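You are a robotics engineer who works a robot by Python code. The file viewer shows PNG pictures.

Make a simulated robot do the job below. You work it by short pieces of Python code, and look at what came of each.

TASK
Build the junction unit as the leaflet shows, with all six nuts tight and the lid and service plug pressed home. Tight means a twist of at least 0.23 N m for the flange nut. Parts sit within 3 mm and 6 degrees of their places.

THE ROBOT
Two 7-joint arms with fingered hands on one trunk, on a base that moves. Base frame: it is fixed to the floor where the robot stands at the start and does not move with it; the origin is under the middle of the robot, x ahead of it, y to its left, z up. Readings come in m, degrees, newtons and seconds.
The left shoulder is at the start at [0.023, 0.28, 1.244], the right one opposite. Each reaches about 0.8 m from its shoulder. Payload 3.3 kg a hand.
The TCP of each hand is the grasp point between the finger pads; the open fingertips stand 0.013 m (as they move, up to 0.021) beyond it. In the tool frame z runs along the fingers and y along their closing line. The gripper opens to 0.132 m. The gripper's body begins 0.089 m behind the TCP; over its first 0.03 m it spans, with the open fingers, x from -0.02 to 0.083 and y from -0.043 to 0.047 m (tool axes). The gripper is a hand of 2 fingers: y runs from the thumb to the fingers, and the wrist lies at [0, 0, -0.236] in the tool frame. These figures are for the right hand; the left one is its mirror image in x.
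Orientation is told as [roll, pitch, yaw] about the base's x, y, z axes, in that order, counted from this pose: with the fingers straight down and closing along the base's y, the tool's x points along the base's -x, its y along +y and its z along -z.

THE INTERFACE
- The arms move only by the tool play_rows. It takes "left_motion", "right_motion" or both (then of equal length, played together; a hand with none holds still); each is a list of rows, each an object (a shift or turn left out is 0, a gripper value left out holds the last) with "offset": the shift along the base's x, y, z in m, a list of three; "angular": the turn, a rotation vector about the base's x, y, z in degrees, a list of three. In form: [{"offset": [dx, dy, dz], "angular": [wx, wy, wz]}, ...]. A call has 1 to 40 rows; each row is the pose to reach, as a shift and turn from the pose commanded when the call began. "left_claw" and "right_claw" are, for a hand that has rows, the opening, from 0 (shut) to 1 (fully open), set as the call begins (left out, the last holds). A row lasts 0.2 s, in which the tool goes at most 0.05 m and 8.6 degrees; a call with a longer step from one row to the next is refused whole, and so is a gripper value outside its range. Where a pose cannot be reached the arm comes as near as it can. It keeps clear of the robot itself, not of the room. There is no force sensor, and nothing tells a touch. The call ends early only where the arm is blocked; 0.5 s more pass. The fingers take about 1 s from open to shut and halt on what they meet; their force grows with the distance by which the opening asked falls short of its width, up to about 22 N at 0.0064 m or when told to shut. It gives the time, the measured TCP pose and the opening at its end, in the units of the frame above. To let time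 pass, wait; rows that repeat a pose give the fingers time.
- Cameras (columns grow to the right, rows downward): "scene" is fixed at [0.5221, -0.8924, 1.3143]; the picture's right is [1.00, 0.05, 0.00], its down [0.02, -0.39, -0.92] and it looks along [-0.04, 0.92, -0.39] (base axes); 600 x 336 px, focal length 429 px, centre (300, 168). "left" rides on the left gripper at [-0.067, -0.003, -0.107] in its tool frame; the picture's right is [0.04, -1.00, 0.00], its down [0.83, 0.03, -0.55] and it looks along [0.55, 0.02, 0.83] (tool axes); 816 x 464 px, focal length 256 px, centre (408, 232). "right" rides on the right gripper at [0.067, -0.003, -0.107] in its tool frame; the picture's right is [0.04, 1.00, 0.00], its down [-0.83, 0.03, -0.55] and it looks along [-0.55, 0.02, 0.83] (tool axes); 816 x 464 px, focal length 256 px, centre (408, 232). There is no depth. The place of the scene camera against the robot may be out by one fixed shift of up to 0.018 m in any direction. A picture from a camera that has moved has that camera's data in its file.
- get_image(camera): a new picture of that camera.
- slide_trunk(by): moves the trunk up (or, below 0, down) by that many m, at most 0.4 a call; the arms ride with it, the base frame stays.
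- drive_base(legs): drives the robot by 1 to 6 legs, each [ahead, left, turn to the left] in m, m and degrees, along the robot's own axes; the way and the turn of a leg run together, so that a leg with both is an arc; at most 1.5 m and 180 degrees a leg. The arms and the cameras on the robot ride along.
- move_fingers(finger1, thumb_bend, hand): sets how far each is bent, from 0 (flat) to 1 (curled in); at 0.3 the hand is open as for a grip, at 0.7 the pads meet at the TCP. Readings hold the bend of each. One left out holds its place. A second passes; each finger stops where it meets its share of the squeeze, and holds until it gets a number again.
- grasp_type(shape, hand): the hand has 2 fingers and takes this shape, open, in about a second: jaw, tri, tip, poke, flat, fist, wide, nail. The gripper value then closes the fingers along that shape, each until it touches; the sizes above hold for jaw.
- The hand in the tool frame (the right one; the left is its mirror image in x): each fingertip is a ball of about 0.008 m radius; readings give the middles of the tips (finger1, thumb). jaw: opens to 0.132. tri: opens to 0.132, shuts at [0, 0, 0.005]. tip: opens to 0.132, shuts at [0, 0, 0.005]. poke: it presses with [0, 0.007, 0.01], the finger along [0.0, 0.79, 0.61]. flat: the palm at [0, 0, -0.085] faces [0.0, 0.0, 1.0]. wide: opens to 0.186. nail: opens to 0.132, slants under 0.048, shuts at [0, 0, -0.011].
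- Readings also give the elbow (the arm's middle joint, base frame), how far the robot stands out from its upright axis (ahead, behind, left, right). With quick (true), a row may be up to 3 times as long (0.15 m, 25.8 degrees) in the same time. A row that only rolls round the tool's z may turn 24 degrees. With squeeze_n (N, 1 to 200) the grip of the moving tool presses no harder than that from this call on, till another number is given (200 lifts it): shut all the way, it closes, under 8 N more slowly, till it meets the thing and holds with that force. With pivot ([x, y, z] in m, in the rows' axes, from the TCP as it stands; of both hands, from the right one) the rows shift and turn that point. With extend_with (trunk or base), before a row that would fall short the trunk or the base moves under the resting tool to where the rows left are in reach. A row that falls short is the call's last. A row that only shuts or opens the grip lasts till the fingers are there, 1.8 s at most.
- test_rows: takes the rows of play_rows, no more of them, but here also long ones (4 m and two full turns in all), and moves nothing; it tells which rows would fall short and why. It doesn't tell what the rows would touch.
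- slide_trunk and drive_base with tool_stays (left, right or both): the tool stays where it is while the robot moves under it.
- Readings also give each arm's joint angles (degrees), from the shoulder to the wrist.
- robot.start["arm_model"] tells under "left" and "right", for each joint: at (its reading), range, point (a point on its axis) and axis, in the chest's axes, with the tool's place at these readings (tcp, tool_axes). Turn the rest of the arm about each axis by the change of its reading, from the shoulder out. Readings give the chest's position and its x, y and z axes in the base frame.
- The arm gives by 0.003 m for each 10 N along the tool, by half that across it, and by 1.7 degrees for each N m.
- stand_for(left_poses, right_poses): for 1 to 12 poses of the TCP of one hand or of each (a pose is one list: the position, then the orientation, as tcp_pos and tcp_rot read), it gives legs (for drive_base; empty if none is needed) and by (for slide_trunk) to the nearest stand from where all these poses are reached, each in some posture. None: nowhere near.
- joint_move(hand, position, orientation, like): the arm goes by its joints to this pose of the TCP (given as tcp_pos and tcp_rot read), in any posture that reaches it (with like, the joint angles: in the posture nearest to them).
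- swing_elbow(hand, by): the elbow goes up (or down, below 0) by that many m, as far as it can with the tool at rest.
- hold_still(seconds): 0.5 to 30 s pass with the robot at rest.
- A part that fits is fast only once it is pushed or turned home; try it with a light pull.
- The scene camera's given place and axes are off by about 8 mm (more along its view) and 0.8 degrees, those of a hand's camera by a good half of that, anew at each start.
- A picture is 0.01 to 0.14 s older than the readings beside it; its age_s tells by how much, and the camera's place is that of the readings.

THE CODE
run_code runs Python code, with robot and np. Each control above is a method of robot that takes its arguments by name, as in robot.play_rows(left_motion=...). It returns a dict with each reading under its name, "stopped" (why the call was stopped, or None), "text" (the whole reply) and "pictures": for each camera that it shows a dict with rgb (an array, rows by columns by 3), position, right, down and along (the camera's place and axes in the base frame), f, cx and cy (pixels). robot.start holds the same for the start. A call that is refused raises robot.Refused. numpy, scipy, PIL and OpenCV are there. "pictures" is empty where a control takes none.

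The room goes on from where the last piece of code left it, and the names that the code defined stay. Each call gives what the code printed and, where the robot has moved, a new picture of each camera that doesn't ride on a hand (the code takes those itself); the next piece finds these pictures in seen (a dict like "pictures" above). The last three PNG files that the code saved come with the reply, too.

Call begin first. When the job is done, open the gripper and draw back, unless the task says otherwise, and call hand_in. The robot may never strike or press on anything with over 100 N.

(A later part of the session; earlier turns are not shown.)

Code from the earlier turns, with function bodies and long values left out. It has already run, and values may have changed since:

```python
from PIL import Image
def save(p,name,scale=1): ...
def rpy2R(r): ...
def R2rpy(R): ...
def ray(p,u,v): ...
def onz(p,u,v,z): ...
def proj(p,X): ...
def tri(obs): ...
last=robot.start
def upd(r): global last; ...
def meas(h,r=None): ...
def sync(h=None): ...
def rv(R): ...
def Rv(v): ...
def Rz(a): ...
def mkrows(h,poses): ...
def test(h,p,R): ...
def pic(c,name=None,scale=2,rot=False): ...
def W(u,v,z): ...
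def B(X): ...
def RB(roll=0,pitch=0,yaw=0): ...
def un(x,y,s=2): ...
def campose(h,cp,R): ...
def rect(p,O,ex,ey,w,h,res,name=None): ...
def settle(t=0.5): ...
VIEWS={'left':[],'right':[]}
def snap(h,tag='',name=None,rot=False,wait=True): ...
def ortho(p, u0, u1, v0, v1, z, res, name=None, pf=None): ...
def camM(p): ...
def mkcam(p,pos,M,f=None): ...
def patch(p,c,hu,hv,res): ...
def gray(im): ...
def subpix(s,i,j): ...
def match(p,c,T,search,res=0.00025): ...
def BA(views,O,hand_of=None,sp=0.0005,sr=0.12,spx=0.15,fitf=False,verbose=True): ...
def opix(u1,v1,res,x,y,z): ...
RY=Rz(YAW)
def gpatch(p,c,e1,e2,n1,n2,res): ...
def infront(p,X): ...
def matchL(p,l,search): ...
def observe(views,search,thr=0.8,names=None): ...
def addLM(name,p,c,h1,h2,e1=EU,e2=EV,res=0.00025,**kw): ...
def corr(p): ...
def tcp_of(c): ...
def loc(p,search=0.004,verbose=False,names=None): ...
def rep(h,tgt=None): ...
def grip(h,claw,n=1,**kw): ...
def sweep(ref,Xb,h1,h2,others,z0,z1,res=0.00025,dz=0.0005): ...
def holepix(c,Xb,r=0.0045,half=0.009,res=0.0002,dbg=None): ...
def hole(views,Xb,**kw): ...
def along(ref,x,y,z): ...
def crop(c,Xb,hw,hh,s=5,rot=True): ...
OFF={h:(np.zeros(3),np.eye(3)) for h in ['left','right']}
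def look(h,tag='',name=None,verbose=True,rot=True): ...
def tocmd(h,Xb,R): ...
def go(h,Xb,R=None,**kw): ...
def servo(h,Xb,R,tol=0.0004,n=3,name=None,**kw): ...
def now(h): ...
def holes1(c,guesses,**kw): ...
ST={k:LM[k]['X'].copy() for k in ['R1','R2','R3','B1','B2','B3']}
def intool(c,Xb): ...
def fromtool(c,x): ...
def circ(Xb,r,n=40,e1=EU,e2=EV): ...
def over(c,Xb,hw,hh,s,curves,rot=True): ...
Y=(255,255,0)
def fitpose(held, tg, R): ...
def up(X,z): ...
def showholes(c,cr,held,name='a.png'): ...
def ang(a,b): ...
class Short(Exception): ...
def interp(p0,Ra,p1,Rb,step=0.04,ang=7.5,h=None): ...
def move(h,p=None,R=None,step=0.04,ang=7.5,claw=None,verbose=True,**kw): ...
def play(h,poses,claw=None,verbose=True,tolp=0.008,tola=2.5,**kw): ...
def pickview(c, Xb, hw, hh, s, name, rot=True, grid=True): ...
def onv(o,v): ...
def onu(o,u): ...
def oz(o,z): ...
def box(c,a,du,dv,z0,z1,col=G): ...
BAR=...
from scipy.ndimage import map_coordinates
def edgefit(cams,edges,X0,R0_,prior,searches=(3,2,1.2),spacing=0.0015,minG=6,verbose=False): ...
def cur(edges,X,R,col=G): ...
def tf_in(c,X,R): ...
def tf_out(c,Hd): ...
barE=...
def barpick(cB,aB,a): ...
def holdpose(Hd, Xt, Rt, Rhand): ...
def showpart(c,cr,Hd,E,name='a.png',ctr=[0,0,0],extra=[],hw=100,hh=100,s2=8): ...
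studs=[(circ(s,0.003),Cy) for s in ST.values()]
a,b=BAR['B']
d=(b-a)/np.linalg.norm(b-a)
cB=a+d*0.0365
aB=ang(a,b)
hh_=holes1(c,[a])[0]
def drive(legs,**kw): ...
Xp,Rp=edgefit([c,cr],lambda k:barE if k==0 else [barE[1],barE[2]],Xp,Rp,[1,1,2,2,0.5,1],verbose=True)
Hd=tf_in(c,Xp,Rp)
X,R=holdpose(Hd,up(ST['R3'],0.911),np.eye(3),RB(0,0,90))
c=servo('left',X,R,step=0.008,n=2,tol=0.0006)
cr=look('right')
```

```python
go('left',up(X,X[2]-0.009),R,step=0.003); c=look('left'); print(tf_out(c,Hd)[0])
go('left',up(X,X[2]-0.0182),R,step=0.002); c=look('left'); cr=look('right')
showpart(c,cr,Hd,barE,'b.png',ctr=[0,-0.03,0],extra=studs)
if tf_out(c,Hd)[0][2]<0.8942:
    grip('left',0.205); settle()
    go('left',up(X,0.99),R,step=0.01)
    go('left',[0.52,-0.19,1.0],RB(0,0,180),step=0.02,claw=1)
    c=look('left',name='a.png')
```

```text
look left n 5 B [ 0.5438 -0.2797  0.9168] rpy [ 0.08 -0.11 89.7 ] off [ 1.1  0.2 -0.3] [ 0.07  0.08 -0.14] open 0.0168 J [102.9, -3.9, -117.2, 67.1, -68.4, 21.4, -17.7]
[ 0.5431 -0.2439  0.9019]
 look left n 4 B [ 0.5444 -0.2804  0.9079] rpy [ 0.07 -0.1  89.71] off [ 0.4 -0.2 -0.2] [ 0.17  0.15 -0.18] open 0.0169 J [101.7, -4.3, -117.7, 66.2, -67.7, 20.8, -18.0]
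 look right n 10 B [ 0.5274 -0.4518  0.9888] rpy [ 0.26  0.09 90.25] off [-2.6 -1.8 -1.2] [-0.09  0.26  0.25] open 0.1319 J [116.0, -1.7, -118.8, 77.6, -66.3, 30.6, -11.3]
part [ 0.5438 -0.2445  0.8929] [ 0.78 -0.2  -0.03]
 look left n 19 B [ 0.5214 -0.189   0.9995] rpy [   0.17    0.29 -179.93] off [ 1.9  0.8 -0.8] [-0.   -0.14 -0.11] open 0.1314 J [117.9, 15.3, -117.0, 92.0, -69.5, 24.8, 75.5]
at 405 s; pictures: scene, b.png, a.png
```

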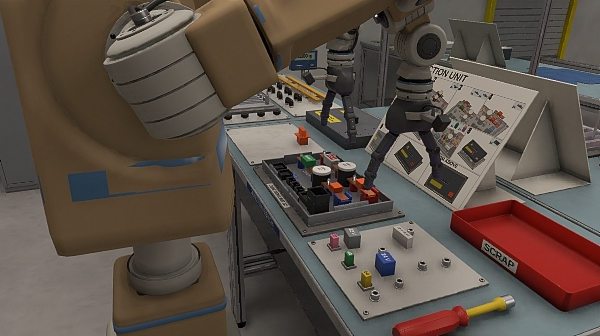

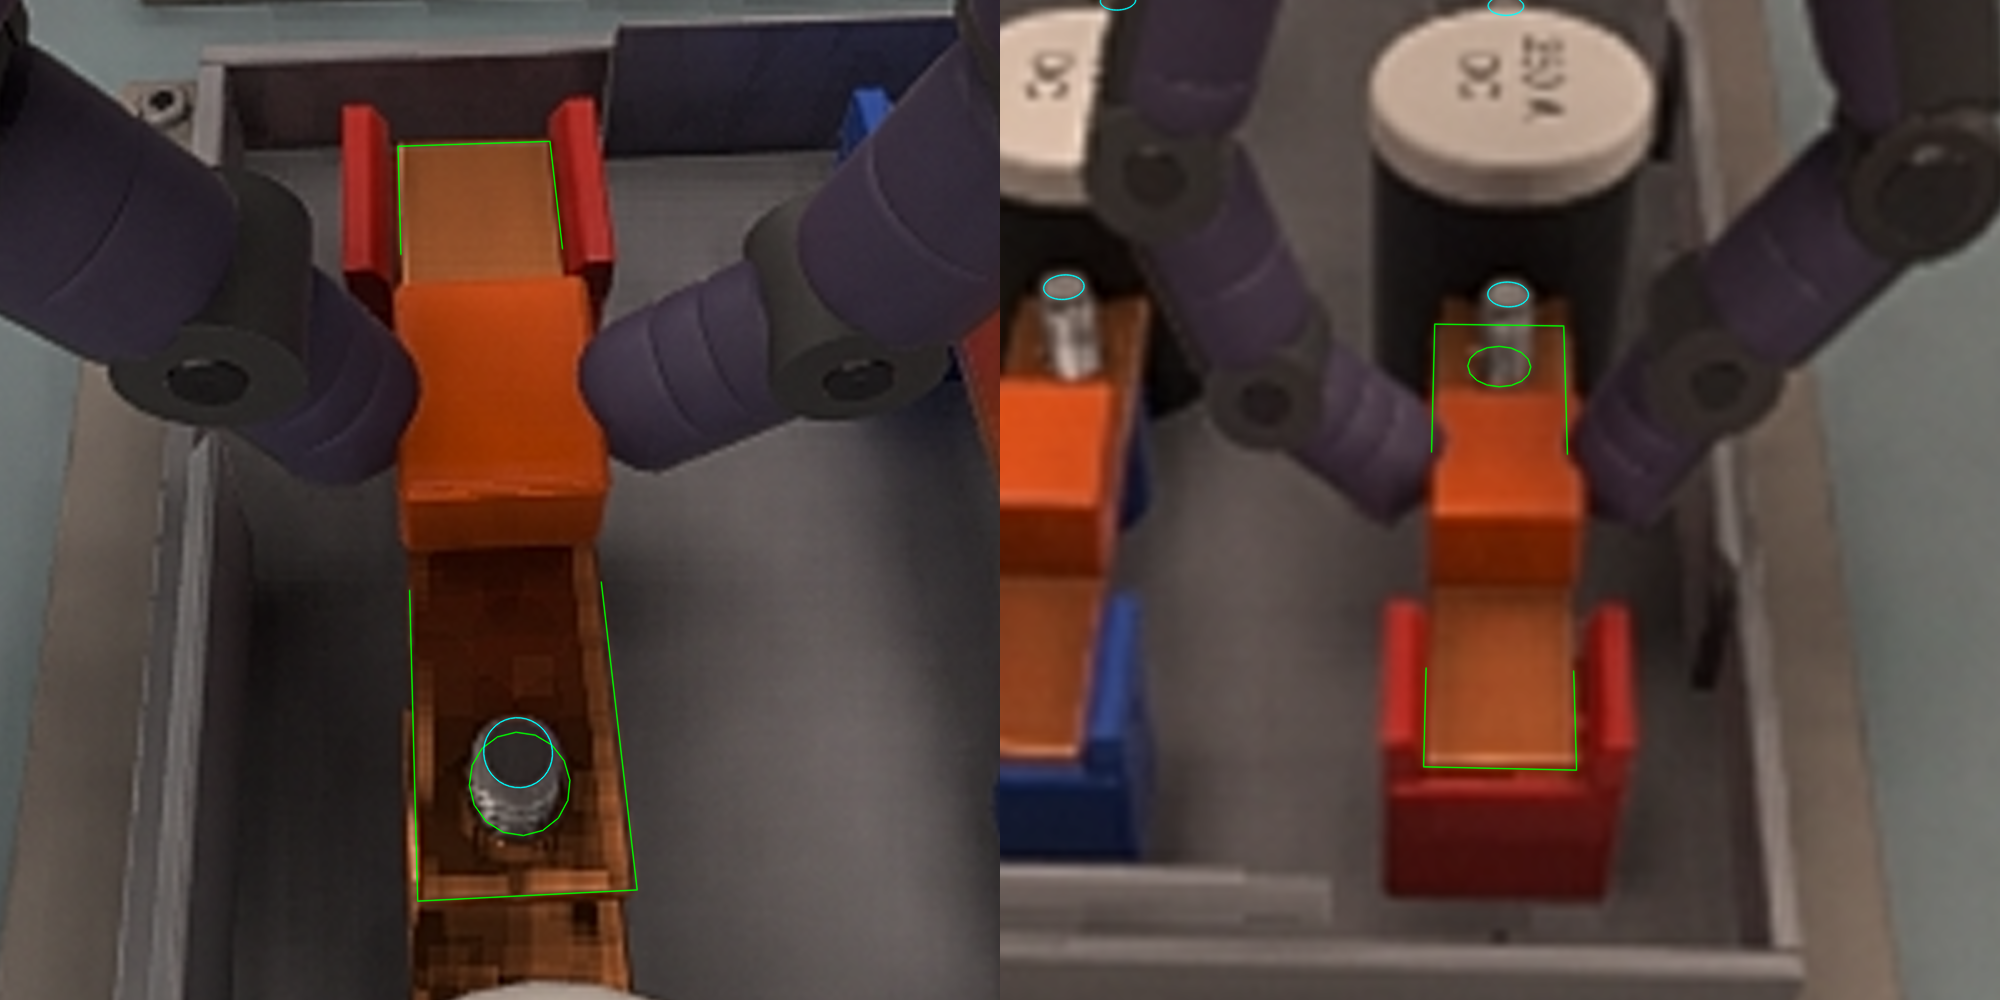

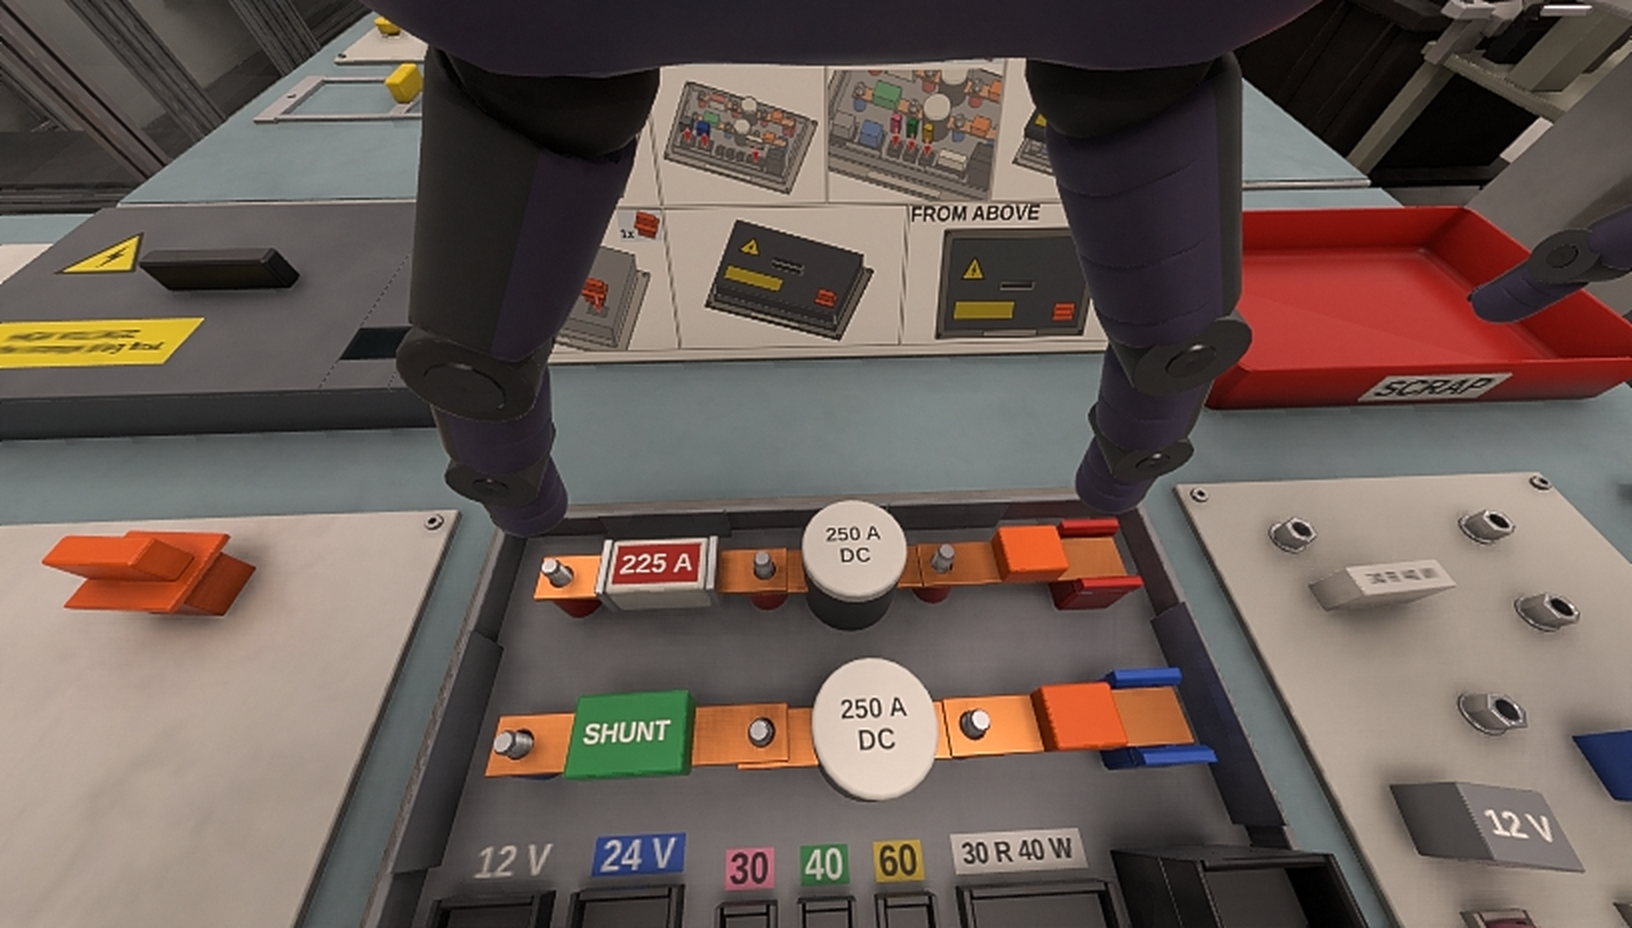

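```python
cU=c
go('left',[0.50,-0.05,1.03],RB(0,0,90),step=0.03)
NV=[]
for u,v,z,ya in [(0.56,-0.49,0.93,90),(0.53,-0.53,0.92,0),(0.45,-0.56,0.925,0),(0.42,-0.55,0.925,90),(0.50,-0.50,0.925,180),(0.50,-0.66,0.96,0),(0.60,-0.67,0.93,0),(0.56,-0.66,0.93,180),(0.49,-0.66,0.95,90)]:
    go('right',[u,v,z],RB(0,0,ya),step=0.025,claw=1); NV.append(look('right'))
ortho(NV[1],0.44,0.60,-0.60,-0.41,0.869,0.000125,'a.png')
Image.fromarray(NV[7]['rgb']).resize((1632,928),Image.LANCZOS).save('b.png')
Image.fromarray(NV[8]['rgb']).resize((1632,928),Image.LANCZOS).rotate(180).save('c.png')
```

```text
look right n 5 B [ 0.5615 -0.4878  0.9305] rpy [-0.18 -0.04 89.72] off [-1.1  0.3 -0.8] [-0.06  0.08 -0.04] open 0.1319 J [108.0, 0.2, -125.6, 70.2, -61.2, 27.3, -18.3]
 look right n 3 B [ 0.5296 -0.5299  0.9195] rpy [-0.04  0.03  0.3 ] off [-1.5  0.4 -1.2] [-0.09  0.11  0.26] open 0.1319 J [103.8, 13.6, -112.9, 84.4, -71.4, 14.0, 70.0]
 look right n 10 B [ 0.4501 -0.5606  0.9252] rpy [ 0.11  0.02 -0.18] off [-1.4 -0.2 -1. ] [0.02 0.14 0.09] open 0.1319 J [107.5, 25.5, -111.7, 113.3, -70.8, 7.8, 86.2]
 look right n 11 B [ 0.4207 -0.551   0.9245] rpy [ 0.23  0.15 90.06] off [-0.7 -1.2 -1.5] [-0.14  0.37  0.15] open 0.1319 J [111.4, 22.7, -117.1, 120.7, -64.6, 6.9, 4.6]
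 look right n 6 B [ 0.4998 -0.499   0.925 ] rpy [  0.17   0.06 179.79] off [-0.9 -0.3 -1.5] [-0.3   0.3  -0.06] open 0.1319 J [114.8, 6.4, -127.8, 95.2, -53.4, 20.3, -92.5]
 look right n 7 B [ 0.4999 -0.6603  0.96  ] rpy [ 0.42 -0.16  0.22] off [-1.  -0.6 -1.5] [0.12 0.14 0.17] open 0.1319 J [114.5, 37.5, -118.2, 102.0, -72.5, 15.2, 61.8]
 look right n 3 B [ 0.6002 -0.6684  0.9308] rpy [-0.15  0.03 -0.18] off [-0.8  1.  -0.7] [-0.03  0.17 -0.02] open 0.1319 J [105.3, 20.1, -125.7, 60.3, -69.2, 26.4, 40.8]
 look right n 4 B [ 0.5585 -0.6607  0.9298] rpy [  0.03  -0.03 179.88] off [-2.3  0.3 -0.9] [-0.06  0.21 -0.14] open 0.1319 J [111.1, 26.7, -127.5, 81.5, -64.4, 21.6, -126.4]
 look right n 7 B [ 0.4899 -0.6612  0.9503] rpy [-0.13  0.11 90.36] off [-2.4 -0.9 -0.6] [-0.18  0.07  0.22] open 0.1319 J [112.4, 38.8, -116.2, 104.6, -73.8, 12.5, -26.9]
at 440 s; pictures: scene, a.png, b.png, c.png
```

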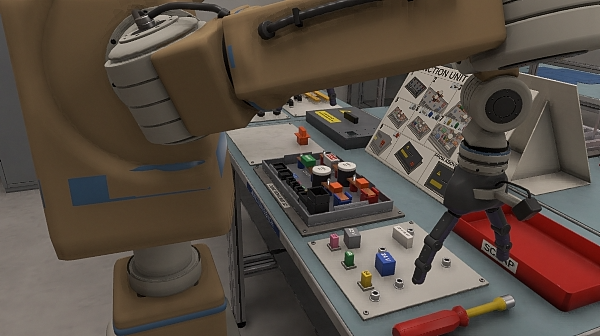

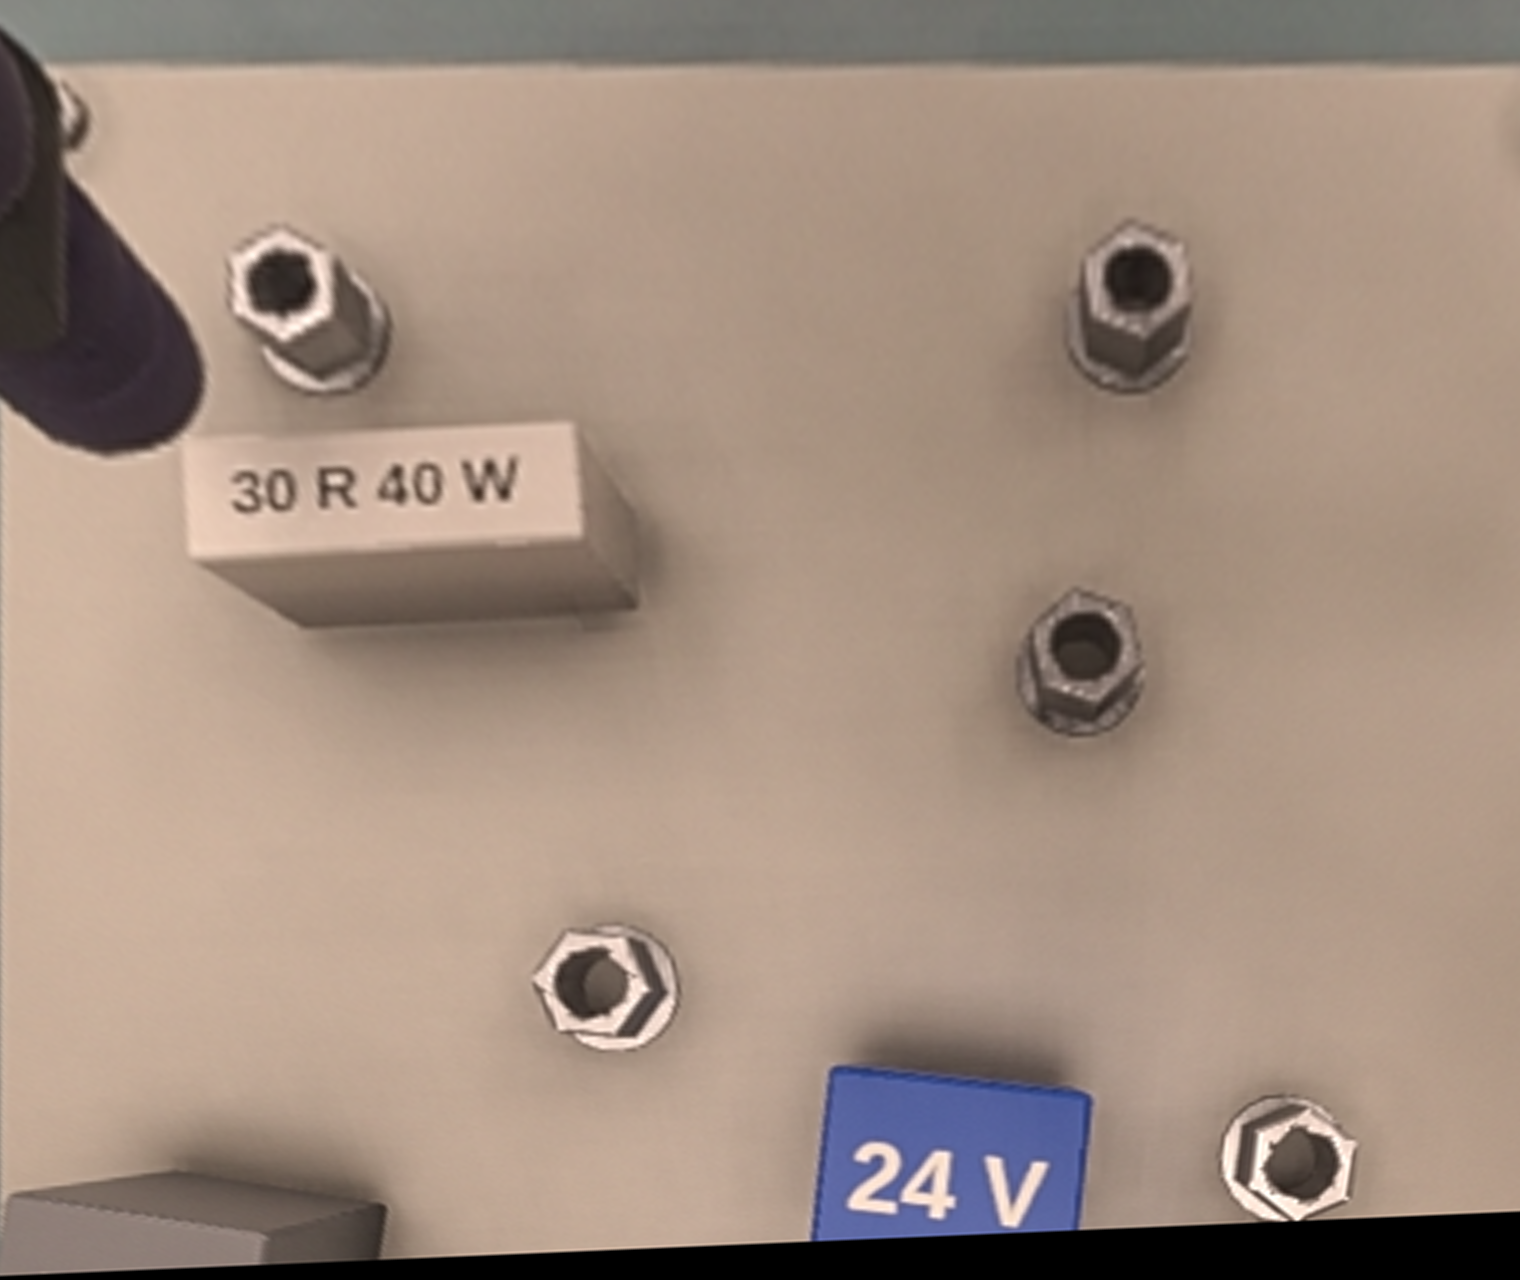

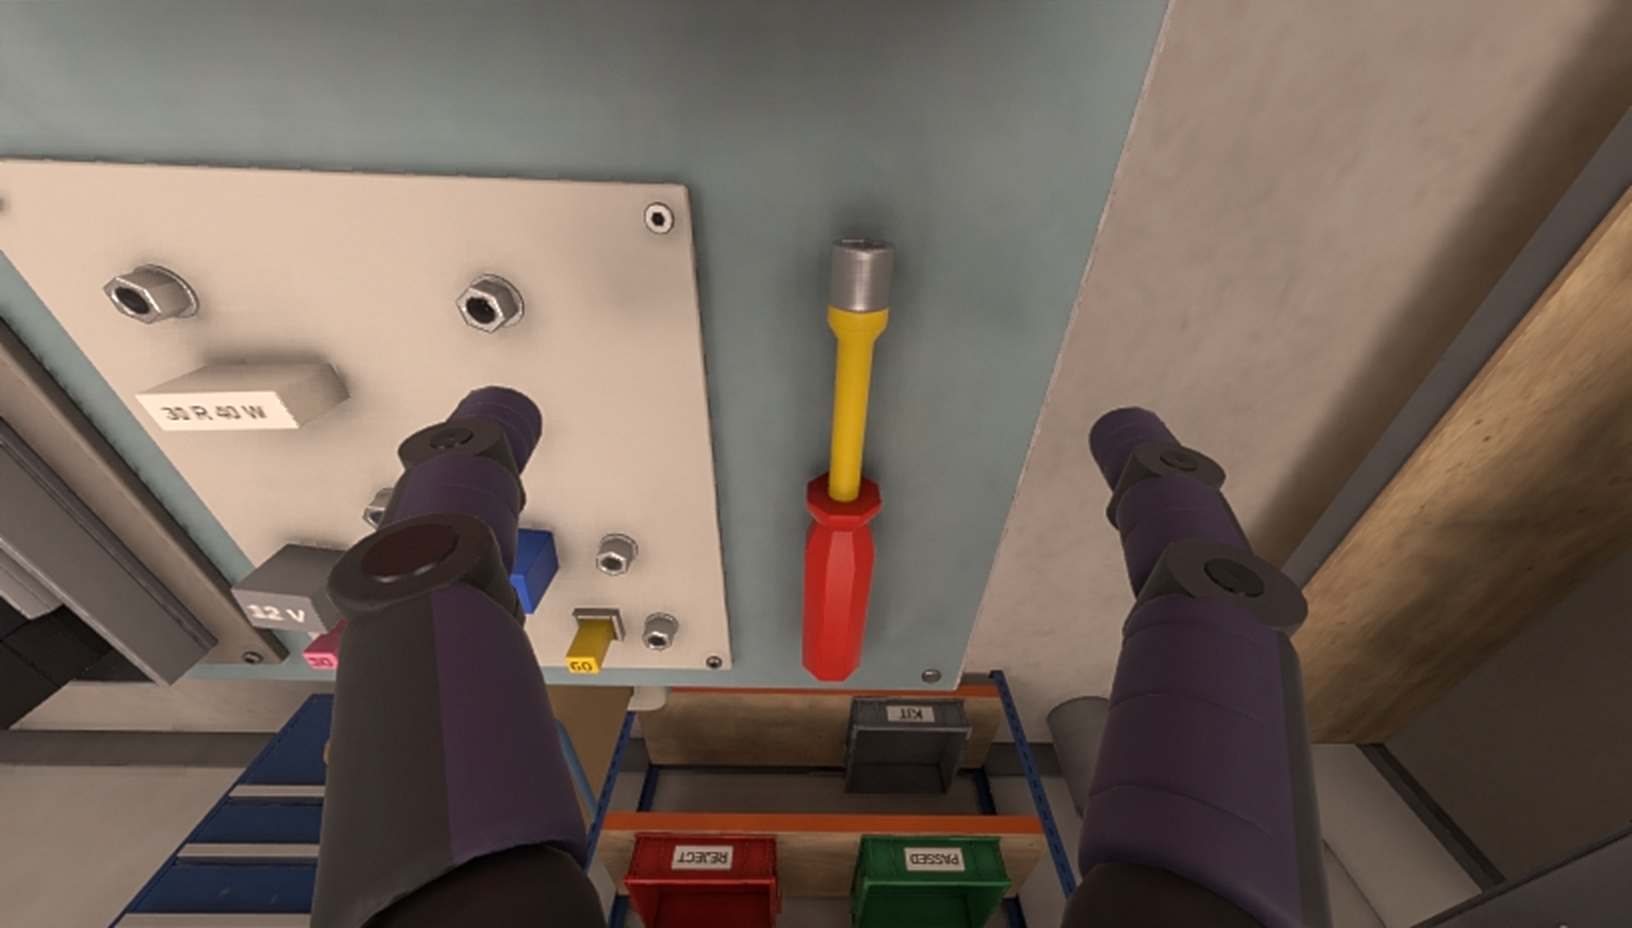

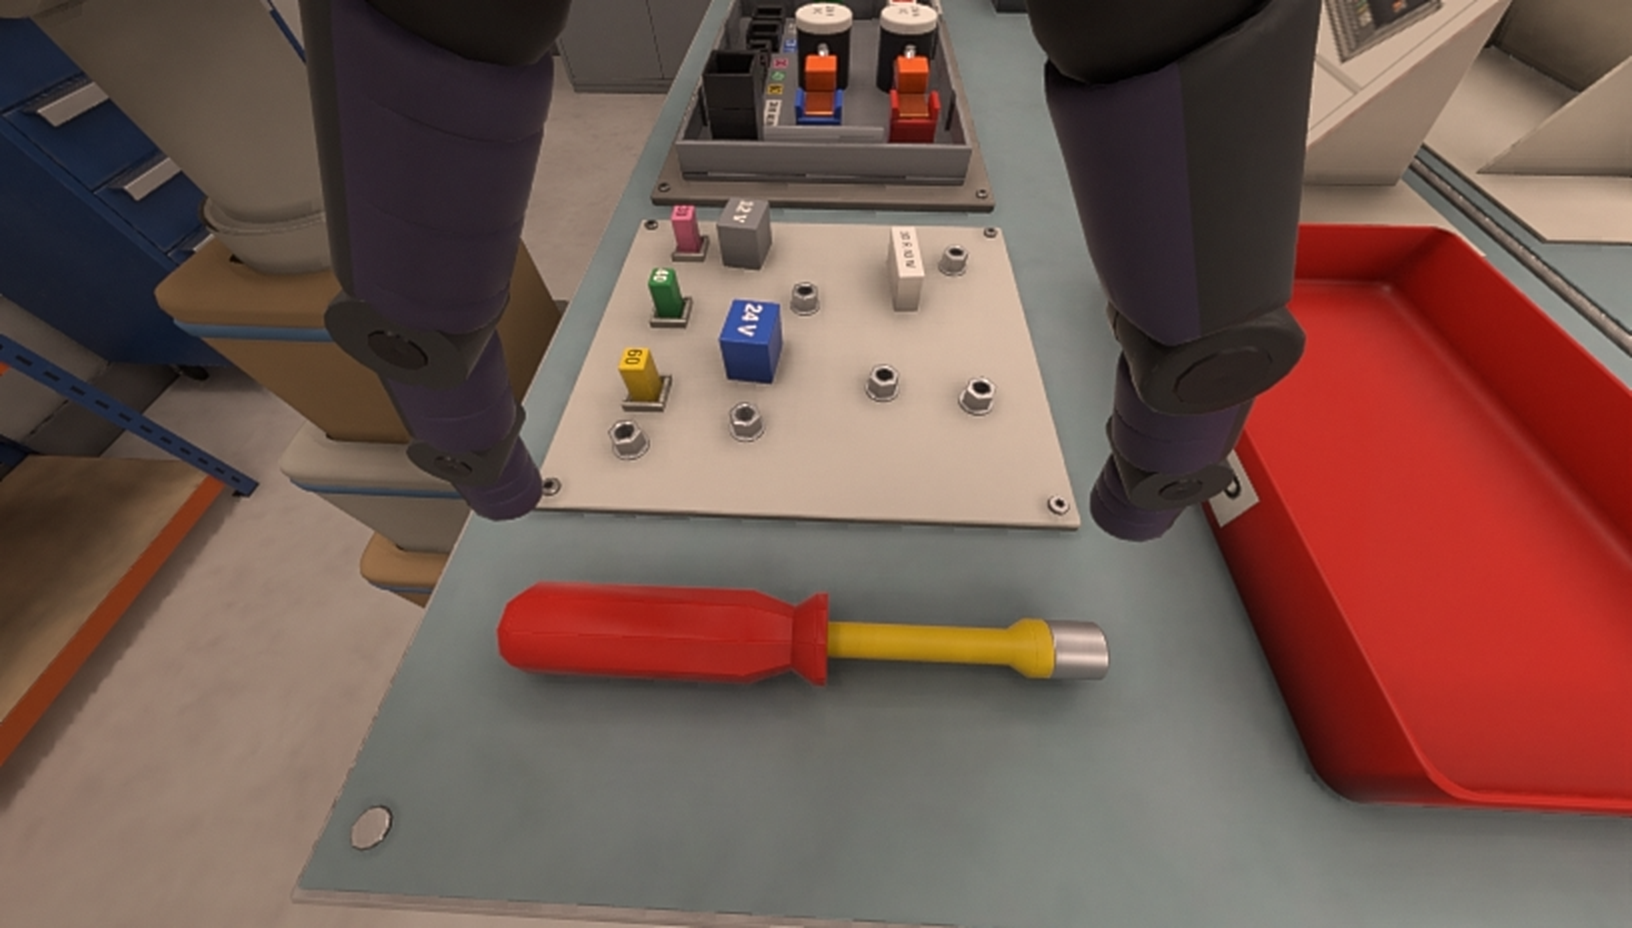

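```python
def hexa(af,z=0):
    a=np.radians(np.arange(7)*60.); r=af/2/np.cos(np.pi/6); return np.c_[r*np.cos(a),r*np.sin(a),np.full(7,z)]
nutE=[hexa(0.013),circ([0,0,0],0.0042,16)]
guess={'N1':(281,283),'N2':(1137,278),'N3':(1085,647),'N4':(592,983),'N5':(1302,1163)}
NUT={}
def seen_in(views,X,m=25,maxd=0.26):
    return [q for q in views if infront(q,X) and m<proj(q,W(*X))[0]<816-m and m<proj(q,W(*X))[1]<464-m and np.linalg.norm(W(*X)-q['position'])<maxd and not occl(q,X)]
def occl(q,X):
    w=proj(q,W(*X)).astype(int); pch=q['rgb'][max(0,w[1]-12):w[1]+13,max(0,w[0]-12):w[0]+13].reshape(-1,3).astype(int)
    return np.mean((pch.max(1)<75)&(pch[:,2]>pch[:,1]+4))>0.12
def nutfit(views,X,prior=[1.5,1.5,1.5,0.05,0.05,10],angs=(0,15,30,45)):
    best=None
    for a in angs:
        Xf,Rf=edgefit(views,nutE,X,Rz(a),prior,searches=(2,1.5,1),spacing=0.0012)
        sc=edgescore(views,[hexa(0.013)],Xf,Rf)
        if best is None or sc>best[0]: best=(sc,Xf,Rf)
    return best[1],rv(best[2])[2]%60,best[0]
def edgescore(views,E,X,R):
    s=[]
    for c in views:
        im=c['rgb'].astype(np.float32)
        for pl in E:
            pl=np.array(pl)
            for a,b in zip(pl[:-1],pl[1:]):
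                P=a+(b-a)*np.linspace(0.1,0.9,7)[:,None]; uv=proj(c,(X+P@R.T)@RY.T); t=uv[-1]-uv[0]; t/=np.linalg.norm(t); n_=np.array([-t[1],t[0]])
                f=lambda q:np.stack([map_coordinates(im[...,ch],[q[:,1]-.5,q[:,0]-.5],order=1,mode='nearest') for ch in range(3)],-1)
                s.append(np.linalg.norm((f(uv+0.6*n_)-f(uv-0.6*n_)).mean(0)))
    return np.mean(s)
G0={k:np.array([0.60-y*0.000125,-0.41-x*0.000125,0.869]) for k,(x,y) in guess.items()}; G0['N6']=np.array([0.4015,-0.585,0.869])
ims=[]
for k,X0 in G0.items():
    vs=seen_in(NV,X0); Xn,an,sc=nutfit(vs,X0); NUT[k]=(Xn,an); print(k,Xn,round(an,1),len(vs),round(sc,1))
    E=nutE+[circ([0,0,0.857-Xn[2]],0.0085)]
    ims.append(np.vstack([over(q,Xn,25,25,6,cur(E,Xn,Rz(an))) for q in (vs*3)[:3]]))
Image.fromarray(np.hstack(ims)).save('a.png')
```

```text
N1 [ 0.5655 -0.4441  0.8671] 3.7 3 74.2
N2 [ 0.5658 -0.5524  0.8678] 8.1 8 64.0
N3 [ 0.5197 -0.5459  0.8677] 13.8 7 70.6
N4 [ 0.4771 -0.4833  0.8676] 28.7 5 68.3
N5 [ 0.4544 -0.5731  0.8678] 52.3 6 55.8
N6 [ 0.4007 -0.5857  0.8672] 3.6 4 57.8
at 440 s; pictures: a.png
```

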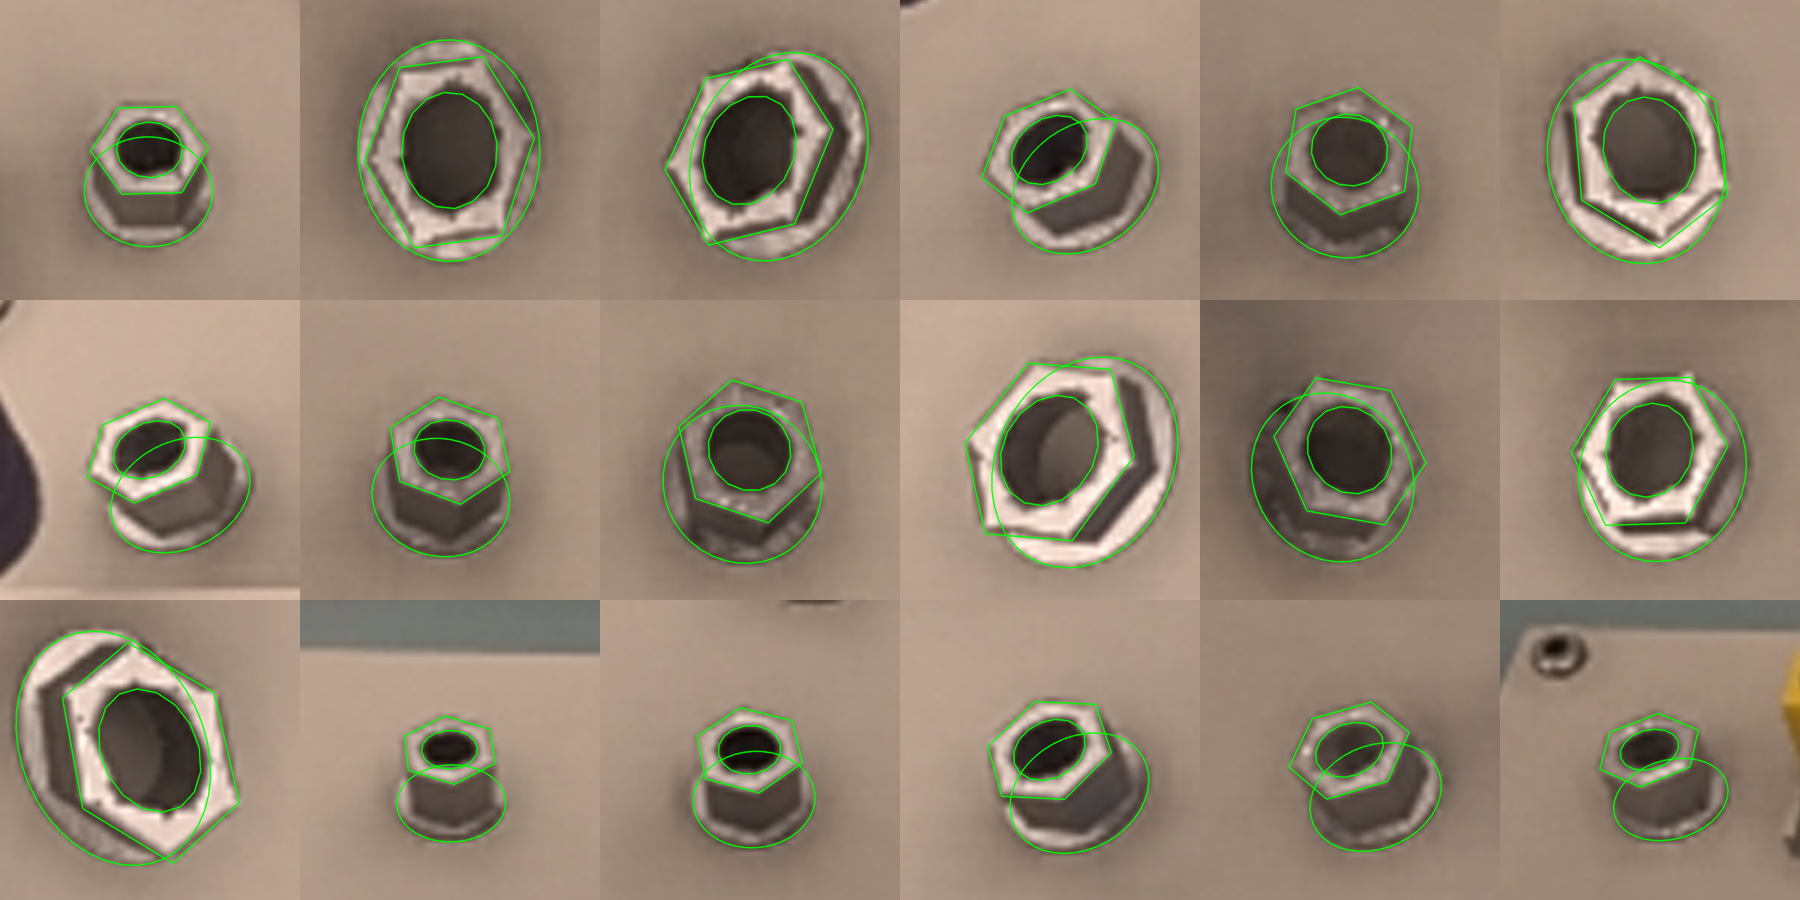

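```python
for n_,(X0,hu,hv) in {'uC1':([0.5444,-0.204,0.9144],0.010,0.013),'uC2':([0.4784,-0.204,0.9144],0.010,0.013),'uF':([0.5444,-0.119,0.9035],0.008,0.017),'uS':([0.4784,-0.119,0.9104],0.005,0.015)}.items():
    others=[loc(q) for q in VIEWS['left'][-14:-1]]
    s,cc=sweep(cU,X0,hu,hv,others,X0[2]-0.003,X0[2]+0.003,dz=0.0002); print(n_,s,cc); addLM(n_,cU,cc,hu,hv,rough=True)
go('right',[0.50,-0.66,0.99],step=0.02)
drive([[0,0.20,0]])
def overnut(k,psi):
    Xn,an=NUT[k]
    go('right',up(Xn,0.95),RB(0,0,psi),step=0.03,claw=0.17); look('right')
    c=servo('right',up(Xn,0.888),RB(0,0,psi),step=0.01,n=2,tol=0.0006)
    Xf,Rf=edgefit([c],nutE,up(Xn,0.8677),Rz(an),[1.5,1.5,0.05,0.05,0.05,5],verbose=True)
    return c,Xf,rv(Rf)[2]
c,Xf,af=overnut('N2',68.1); print(Xf,af)
Image.fromarray(over(c,Xf,100,70,7,cur(nutE,Xf,Rz(af)))).save('a.png')
```

```text
uC1 2.8151427996344864 [ 0.5444 -0.204   0.9144]
uC2 4.635282 [ 0.4784 -0.204   0.9146]
uF 1.3799627 [ 0.5443 -0.1191  0.9037]
uS 1.336168 [ 0.4784 -0.119   0.9104]
drive None base [ 0.0983 -0.1651] 25.0
 look right n 12 B [ 0.566  -0.5532  0.9495] rpy [-0.05 -0.11 68.38] off [ 0.2 -0.9 -0.5] [ 0.08 -0.09  0.28] open 0.0218 J [111.1, 36.0, -125.5, 72.4, -72.2, 22.2, -33.6]
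 look right n 7 B [ 0.5649 -0.5504  0.8867] rpy [ 0.13 -0.04 67.85] off [-0.7  1.1 -1.8] [0.16 0.01 0.02] open 0.0221 J [102.3, 35.6, -125.0, 70.5, -65.7, 17.8, -32.0]
 look right n 8 B [ 0.5653 -0.5523  0.8889] rpy [ 0.13 -0.04 67.84] off [-1.2  1.2 -0.8] [ 0.25  0.12 -0.24] open 0.0221 J [102.6, 35.7, -125.1, 70.2, -66.0, 18.1, -32.4]
 edgefit dx [ 0.11  0.01 -0.   -0.    0.   -2.49] n 46 / 46 med 0.62
[ 0.5659 -0.5523  0.8677] 5.5885590975722685
at 449 s; pictures: scene, a.png
```

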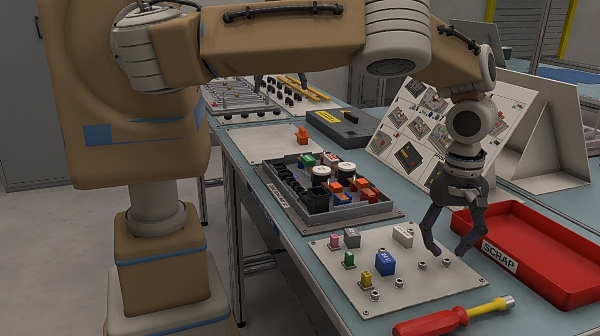

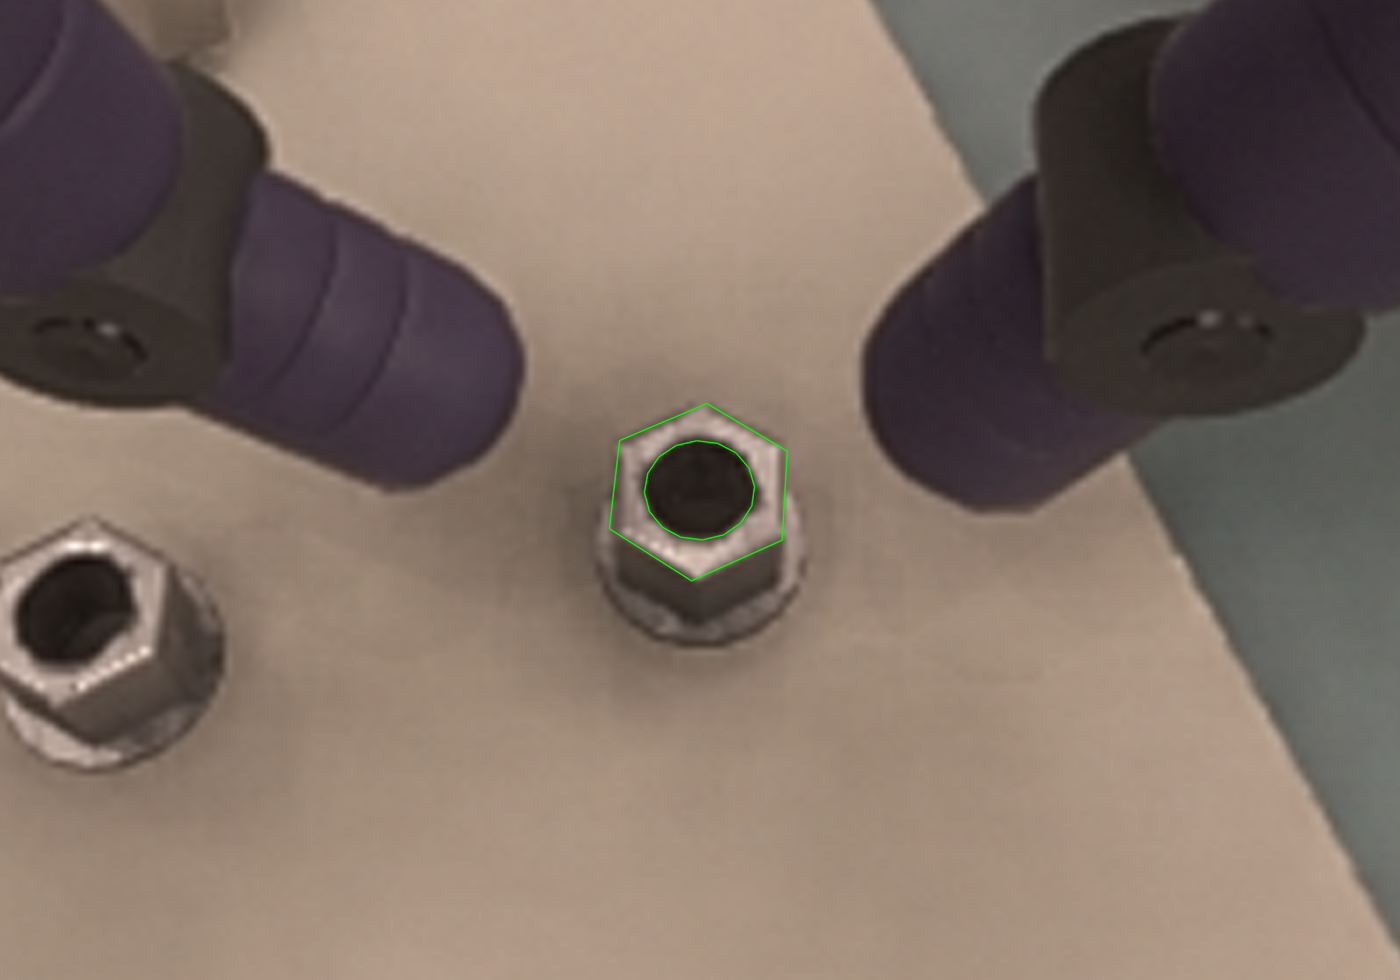

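```python
def tipsB(c):
    return [fromtool(c,x) for x in c['tips']]
def tipcurves(c):
    out=[]
    for x in tipsB(c):
        d=x-B(c['position']); d/=np.linalg.norm(d); a=np.cross(d,[0,0,1]); a/=np.linalg.norm(a); out.append((circ(x,0.008,40,a,np.cross(d,a)),Y))
    return out
psi=67
c=servo('right',up(Xf,0.876),RB(0,0,psi),step=0.004,n=1)
c=servo('right',up(Xf,0.8705),RB(0,0,psi),step=0.003,n=2,tol=0.0007)
i1=over(c,Xf,70,50,7,cur(nutE,Xf,Rz(af))+tipcurves(c))
grip('right',0,squeeze_n=8); print(last['right_opening'],last['right_fingertips'])
cg=look('right'); Xg,Rg=edgefit([cg],[nutE[1]],Xf,Rz(af),[1.5,1.5,0.05,0.05,0.05,0.05],verbose=True); Hd=tf_in(cg,Xg,Rz(psi)); print(Hd[0])
i2=over(cg,Xf,70,50,7,cur(nutE,Xg,Rz(psi))+tipcurves(cg))
go('right',up(Xf,0.90),step=0.005); c=look('right'); Xp,Rp=tf_out(c,Hd)
i3=over(c,Xp,70,50,7,cur(nutE+[circ([0,0,-0.0105],0.0083)],Xp,Rp)); print(last['right_opening'])
Image.fromarray(np.vstack([np.hstack([i1,i2]),np.hstack([i3,i3*0])])).save('a.png')
```

```text
look right n 4 B [ 0.5666 -0.5514  0.8763] rpy [-0.27 -0.01 67.36] off [-0.4  2.2 -0.5] [ 0.15 -0.13  0.12] open 0.0221 J [100.7, 35.4, -124.9, 69.5, -64.5, 17.0, -31.8]
 look right n 3 B [ 0.5659 -0.5529  0.8702] rpy [ 0.31  0.   66.88] off [-0.4  1.7 -0.9] [0.26 0.15 0.  ] open 0.0222 J [99.7, 35.0, -125.1, 68.1, -64.2, 17.6, -32.0]
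0.0068 [[0.0001, 0.0143, 0.006], [0.0004, -0.0136, 0.005]]
 look right n 3 B [ 0.5658 -0.5528  0.8699] rpy [ 0.32 -0.01 66.87] off [-0.5  1.7 -1.2] [ 0.28  0.16 -0.01] open 0.01 J [99.7, 35.0, -125.1, 68.1, -64.2, 17.6, -32.0]
 edgefit dx [ 0.12  0.46  0.    0.   -0.   -0.  ] n 14 / 16 med 0.34
[-0.0009  0.0001  0.0022]
 look right n 8 B [ 0.5661 -0.5525  0.9006] rpy [ 0.33  0.   66.88] off [-0.4  1.6 -0.6] [0.28 0.18 0.01] open 0.01 J [103.8, 35.7, -124.4, 69.9, -67.9, 18.9, -32.1]
0.01
at 456 s; pictures: scene, a.png
```

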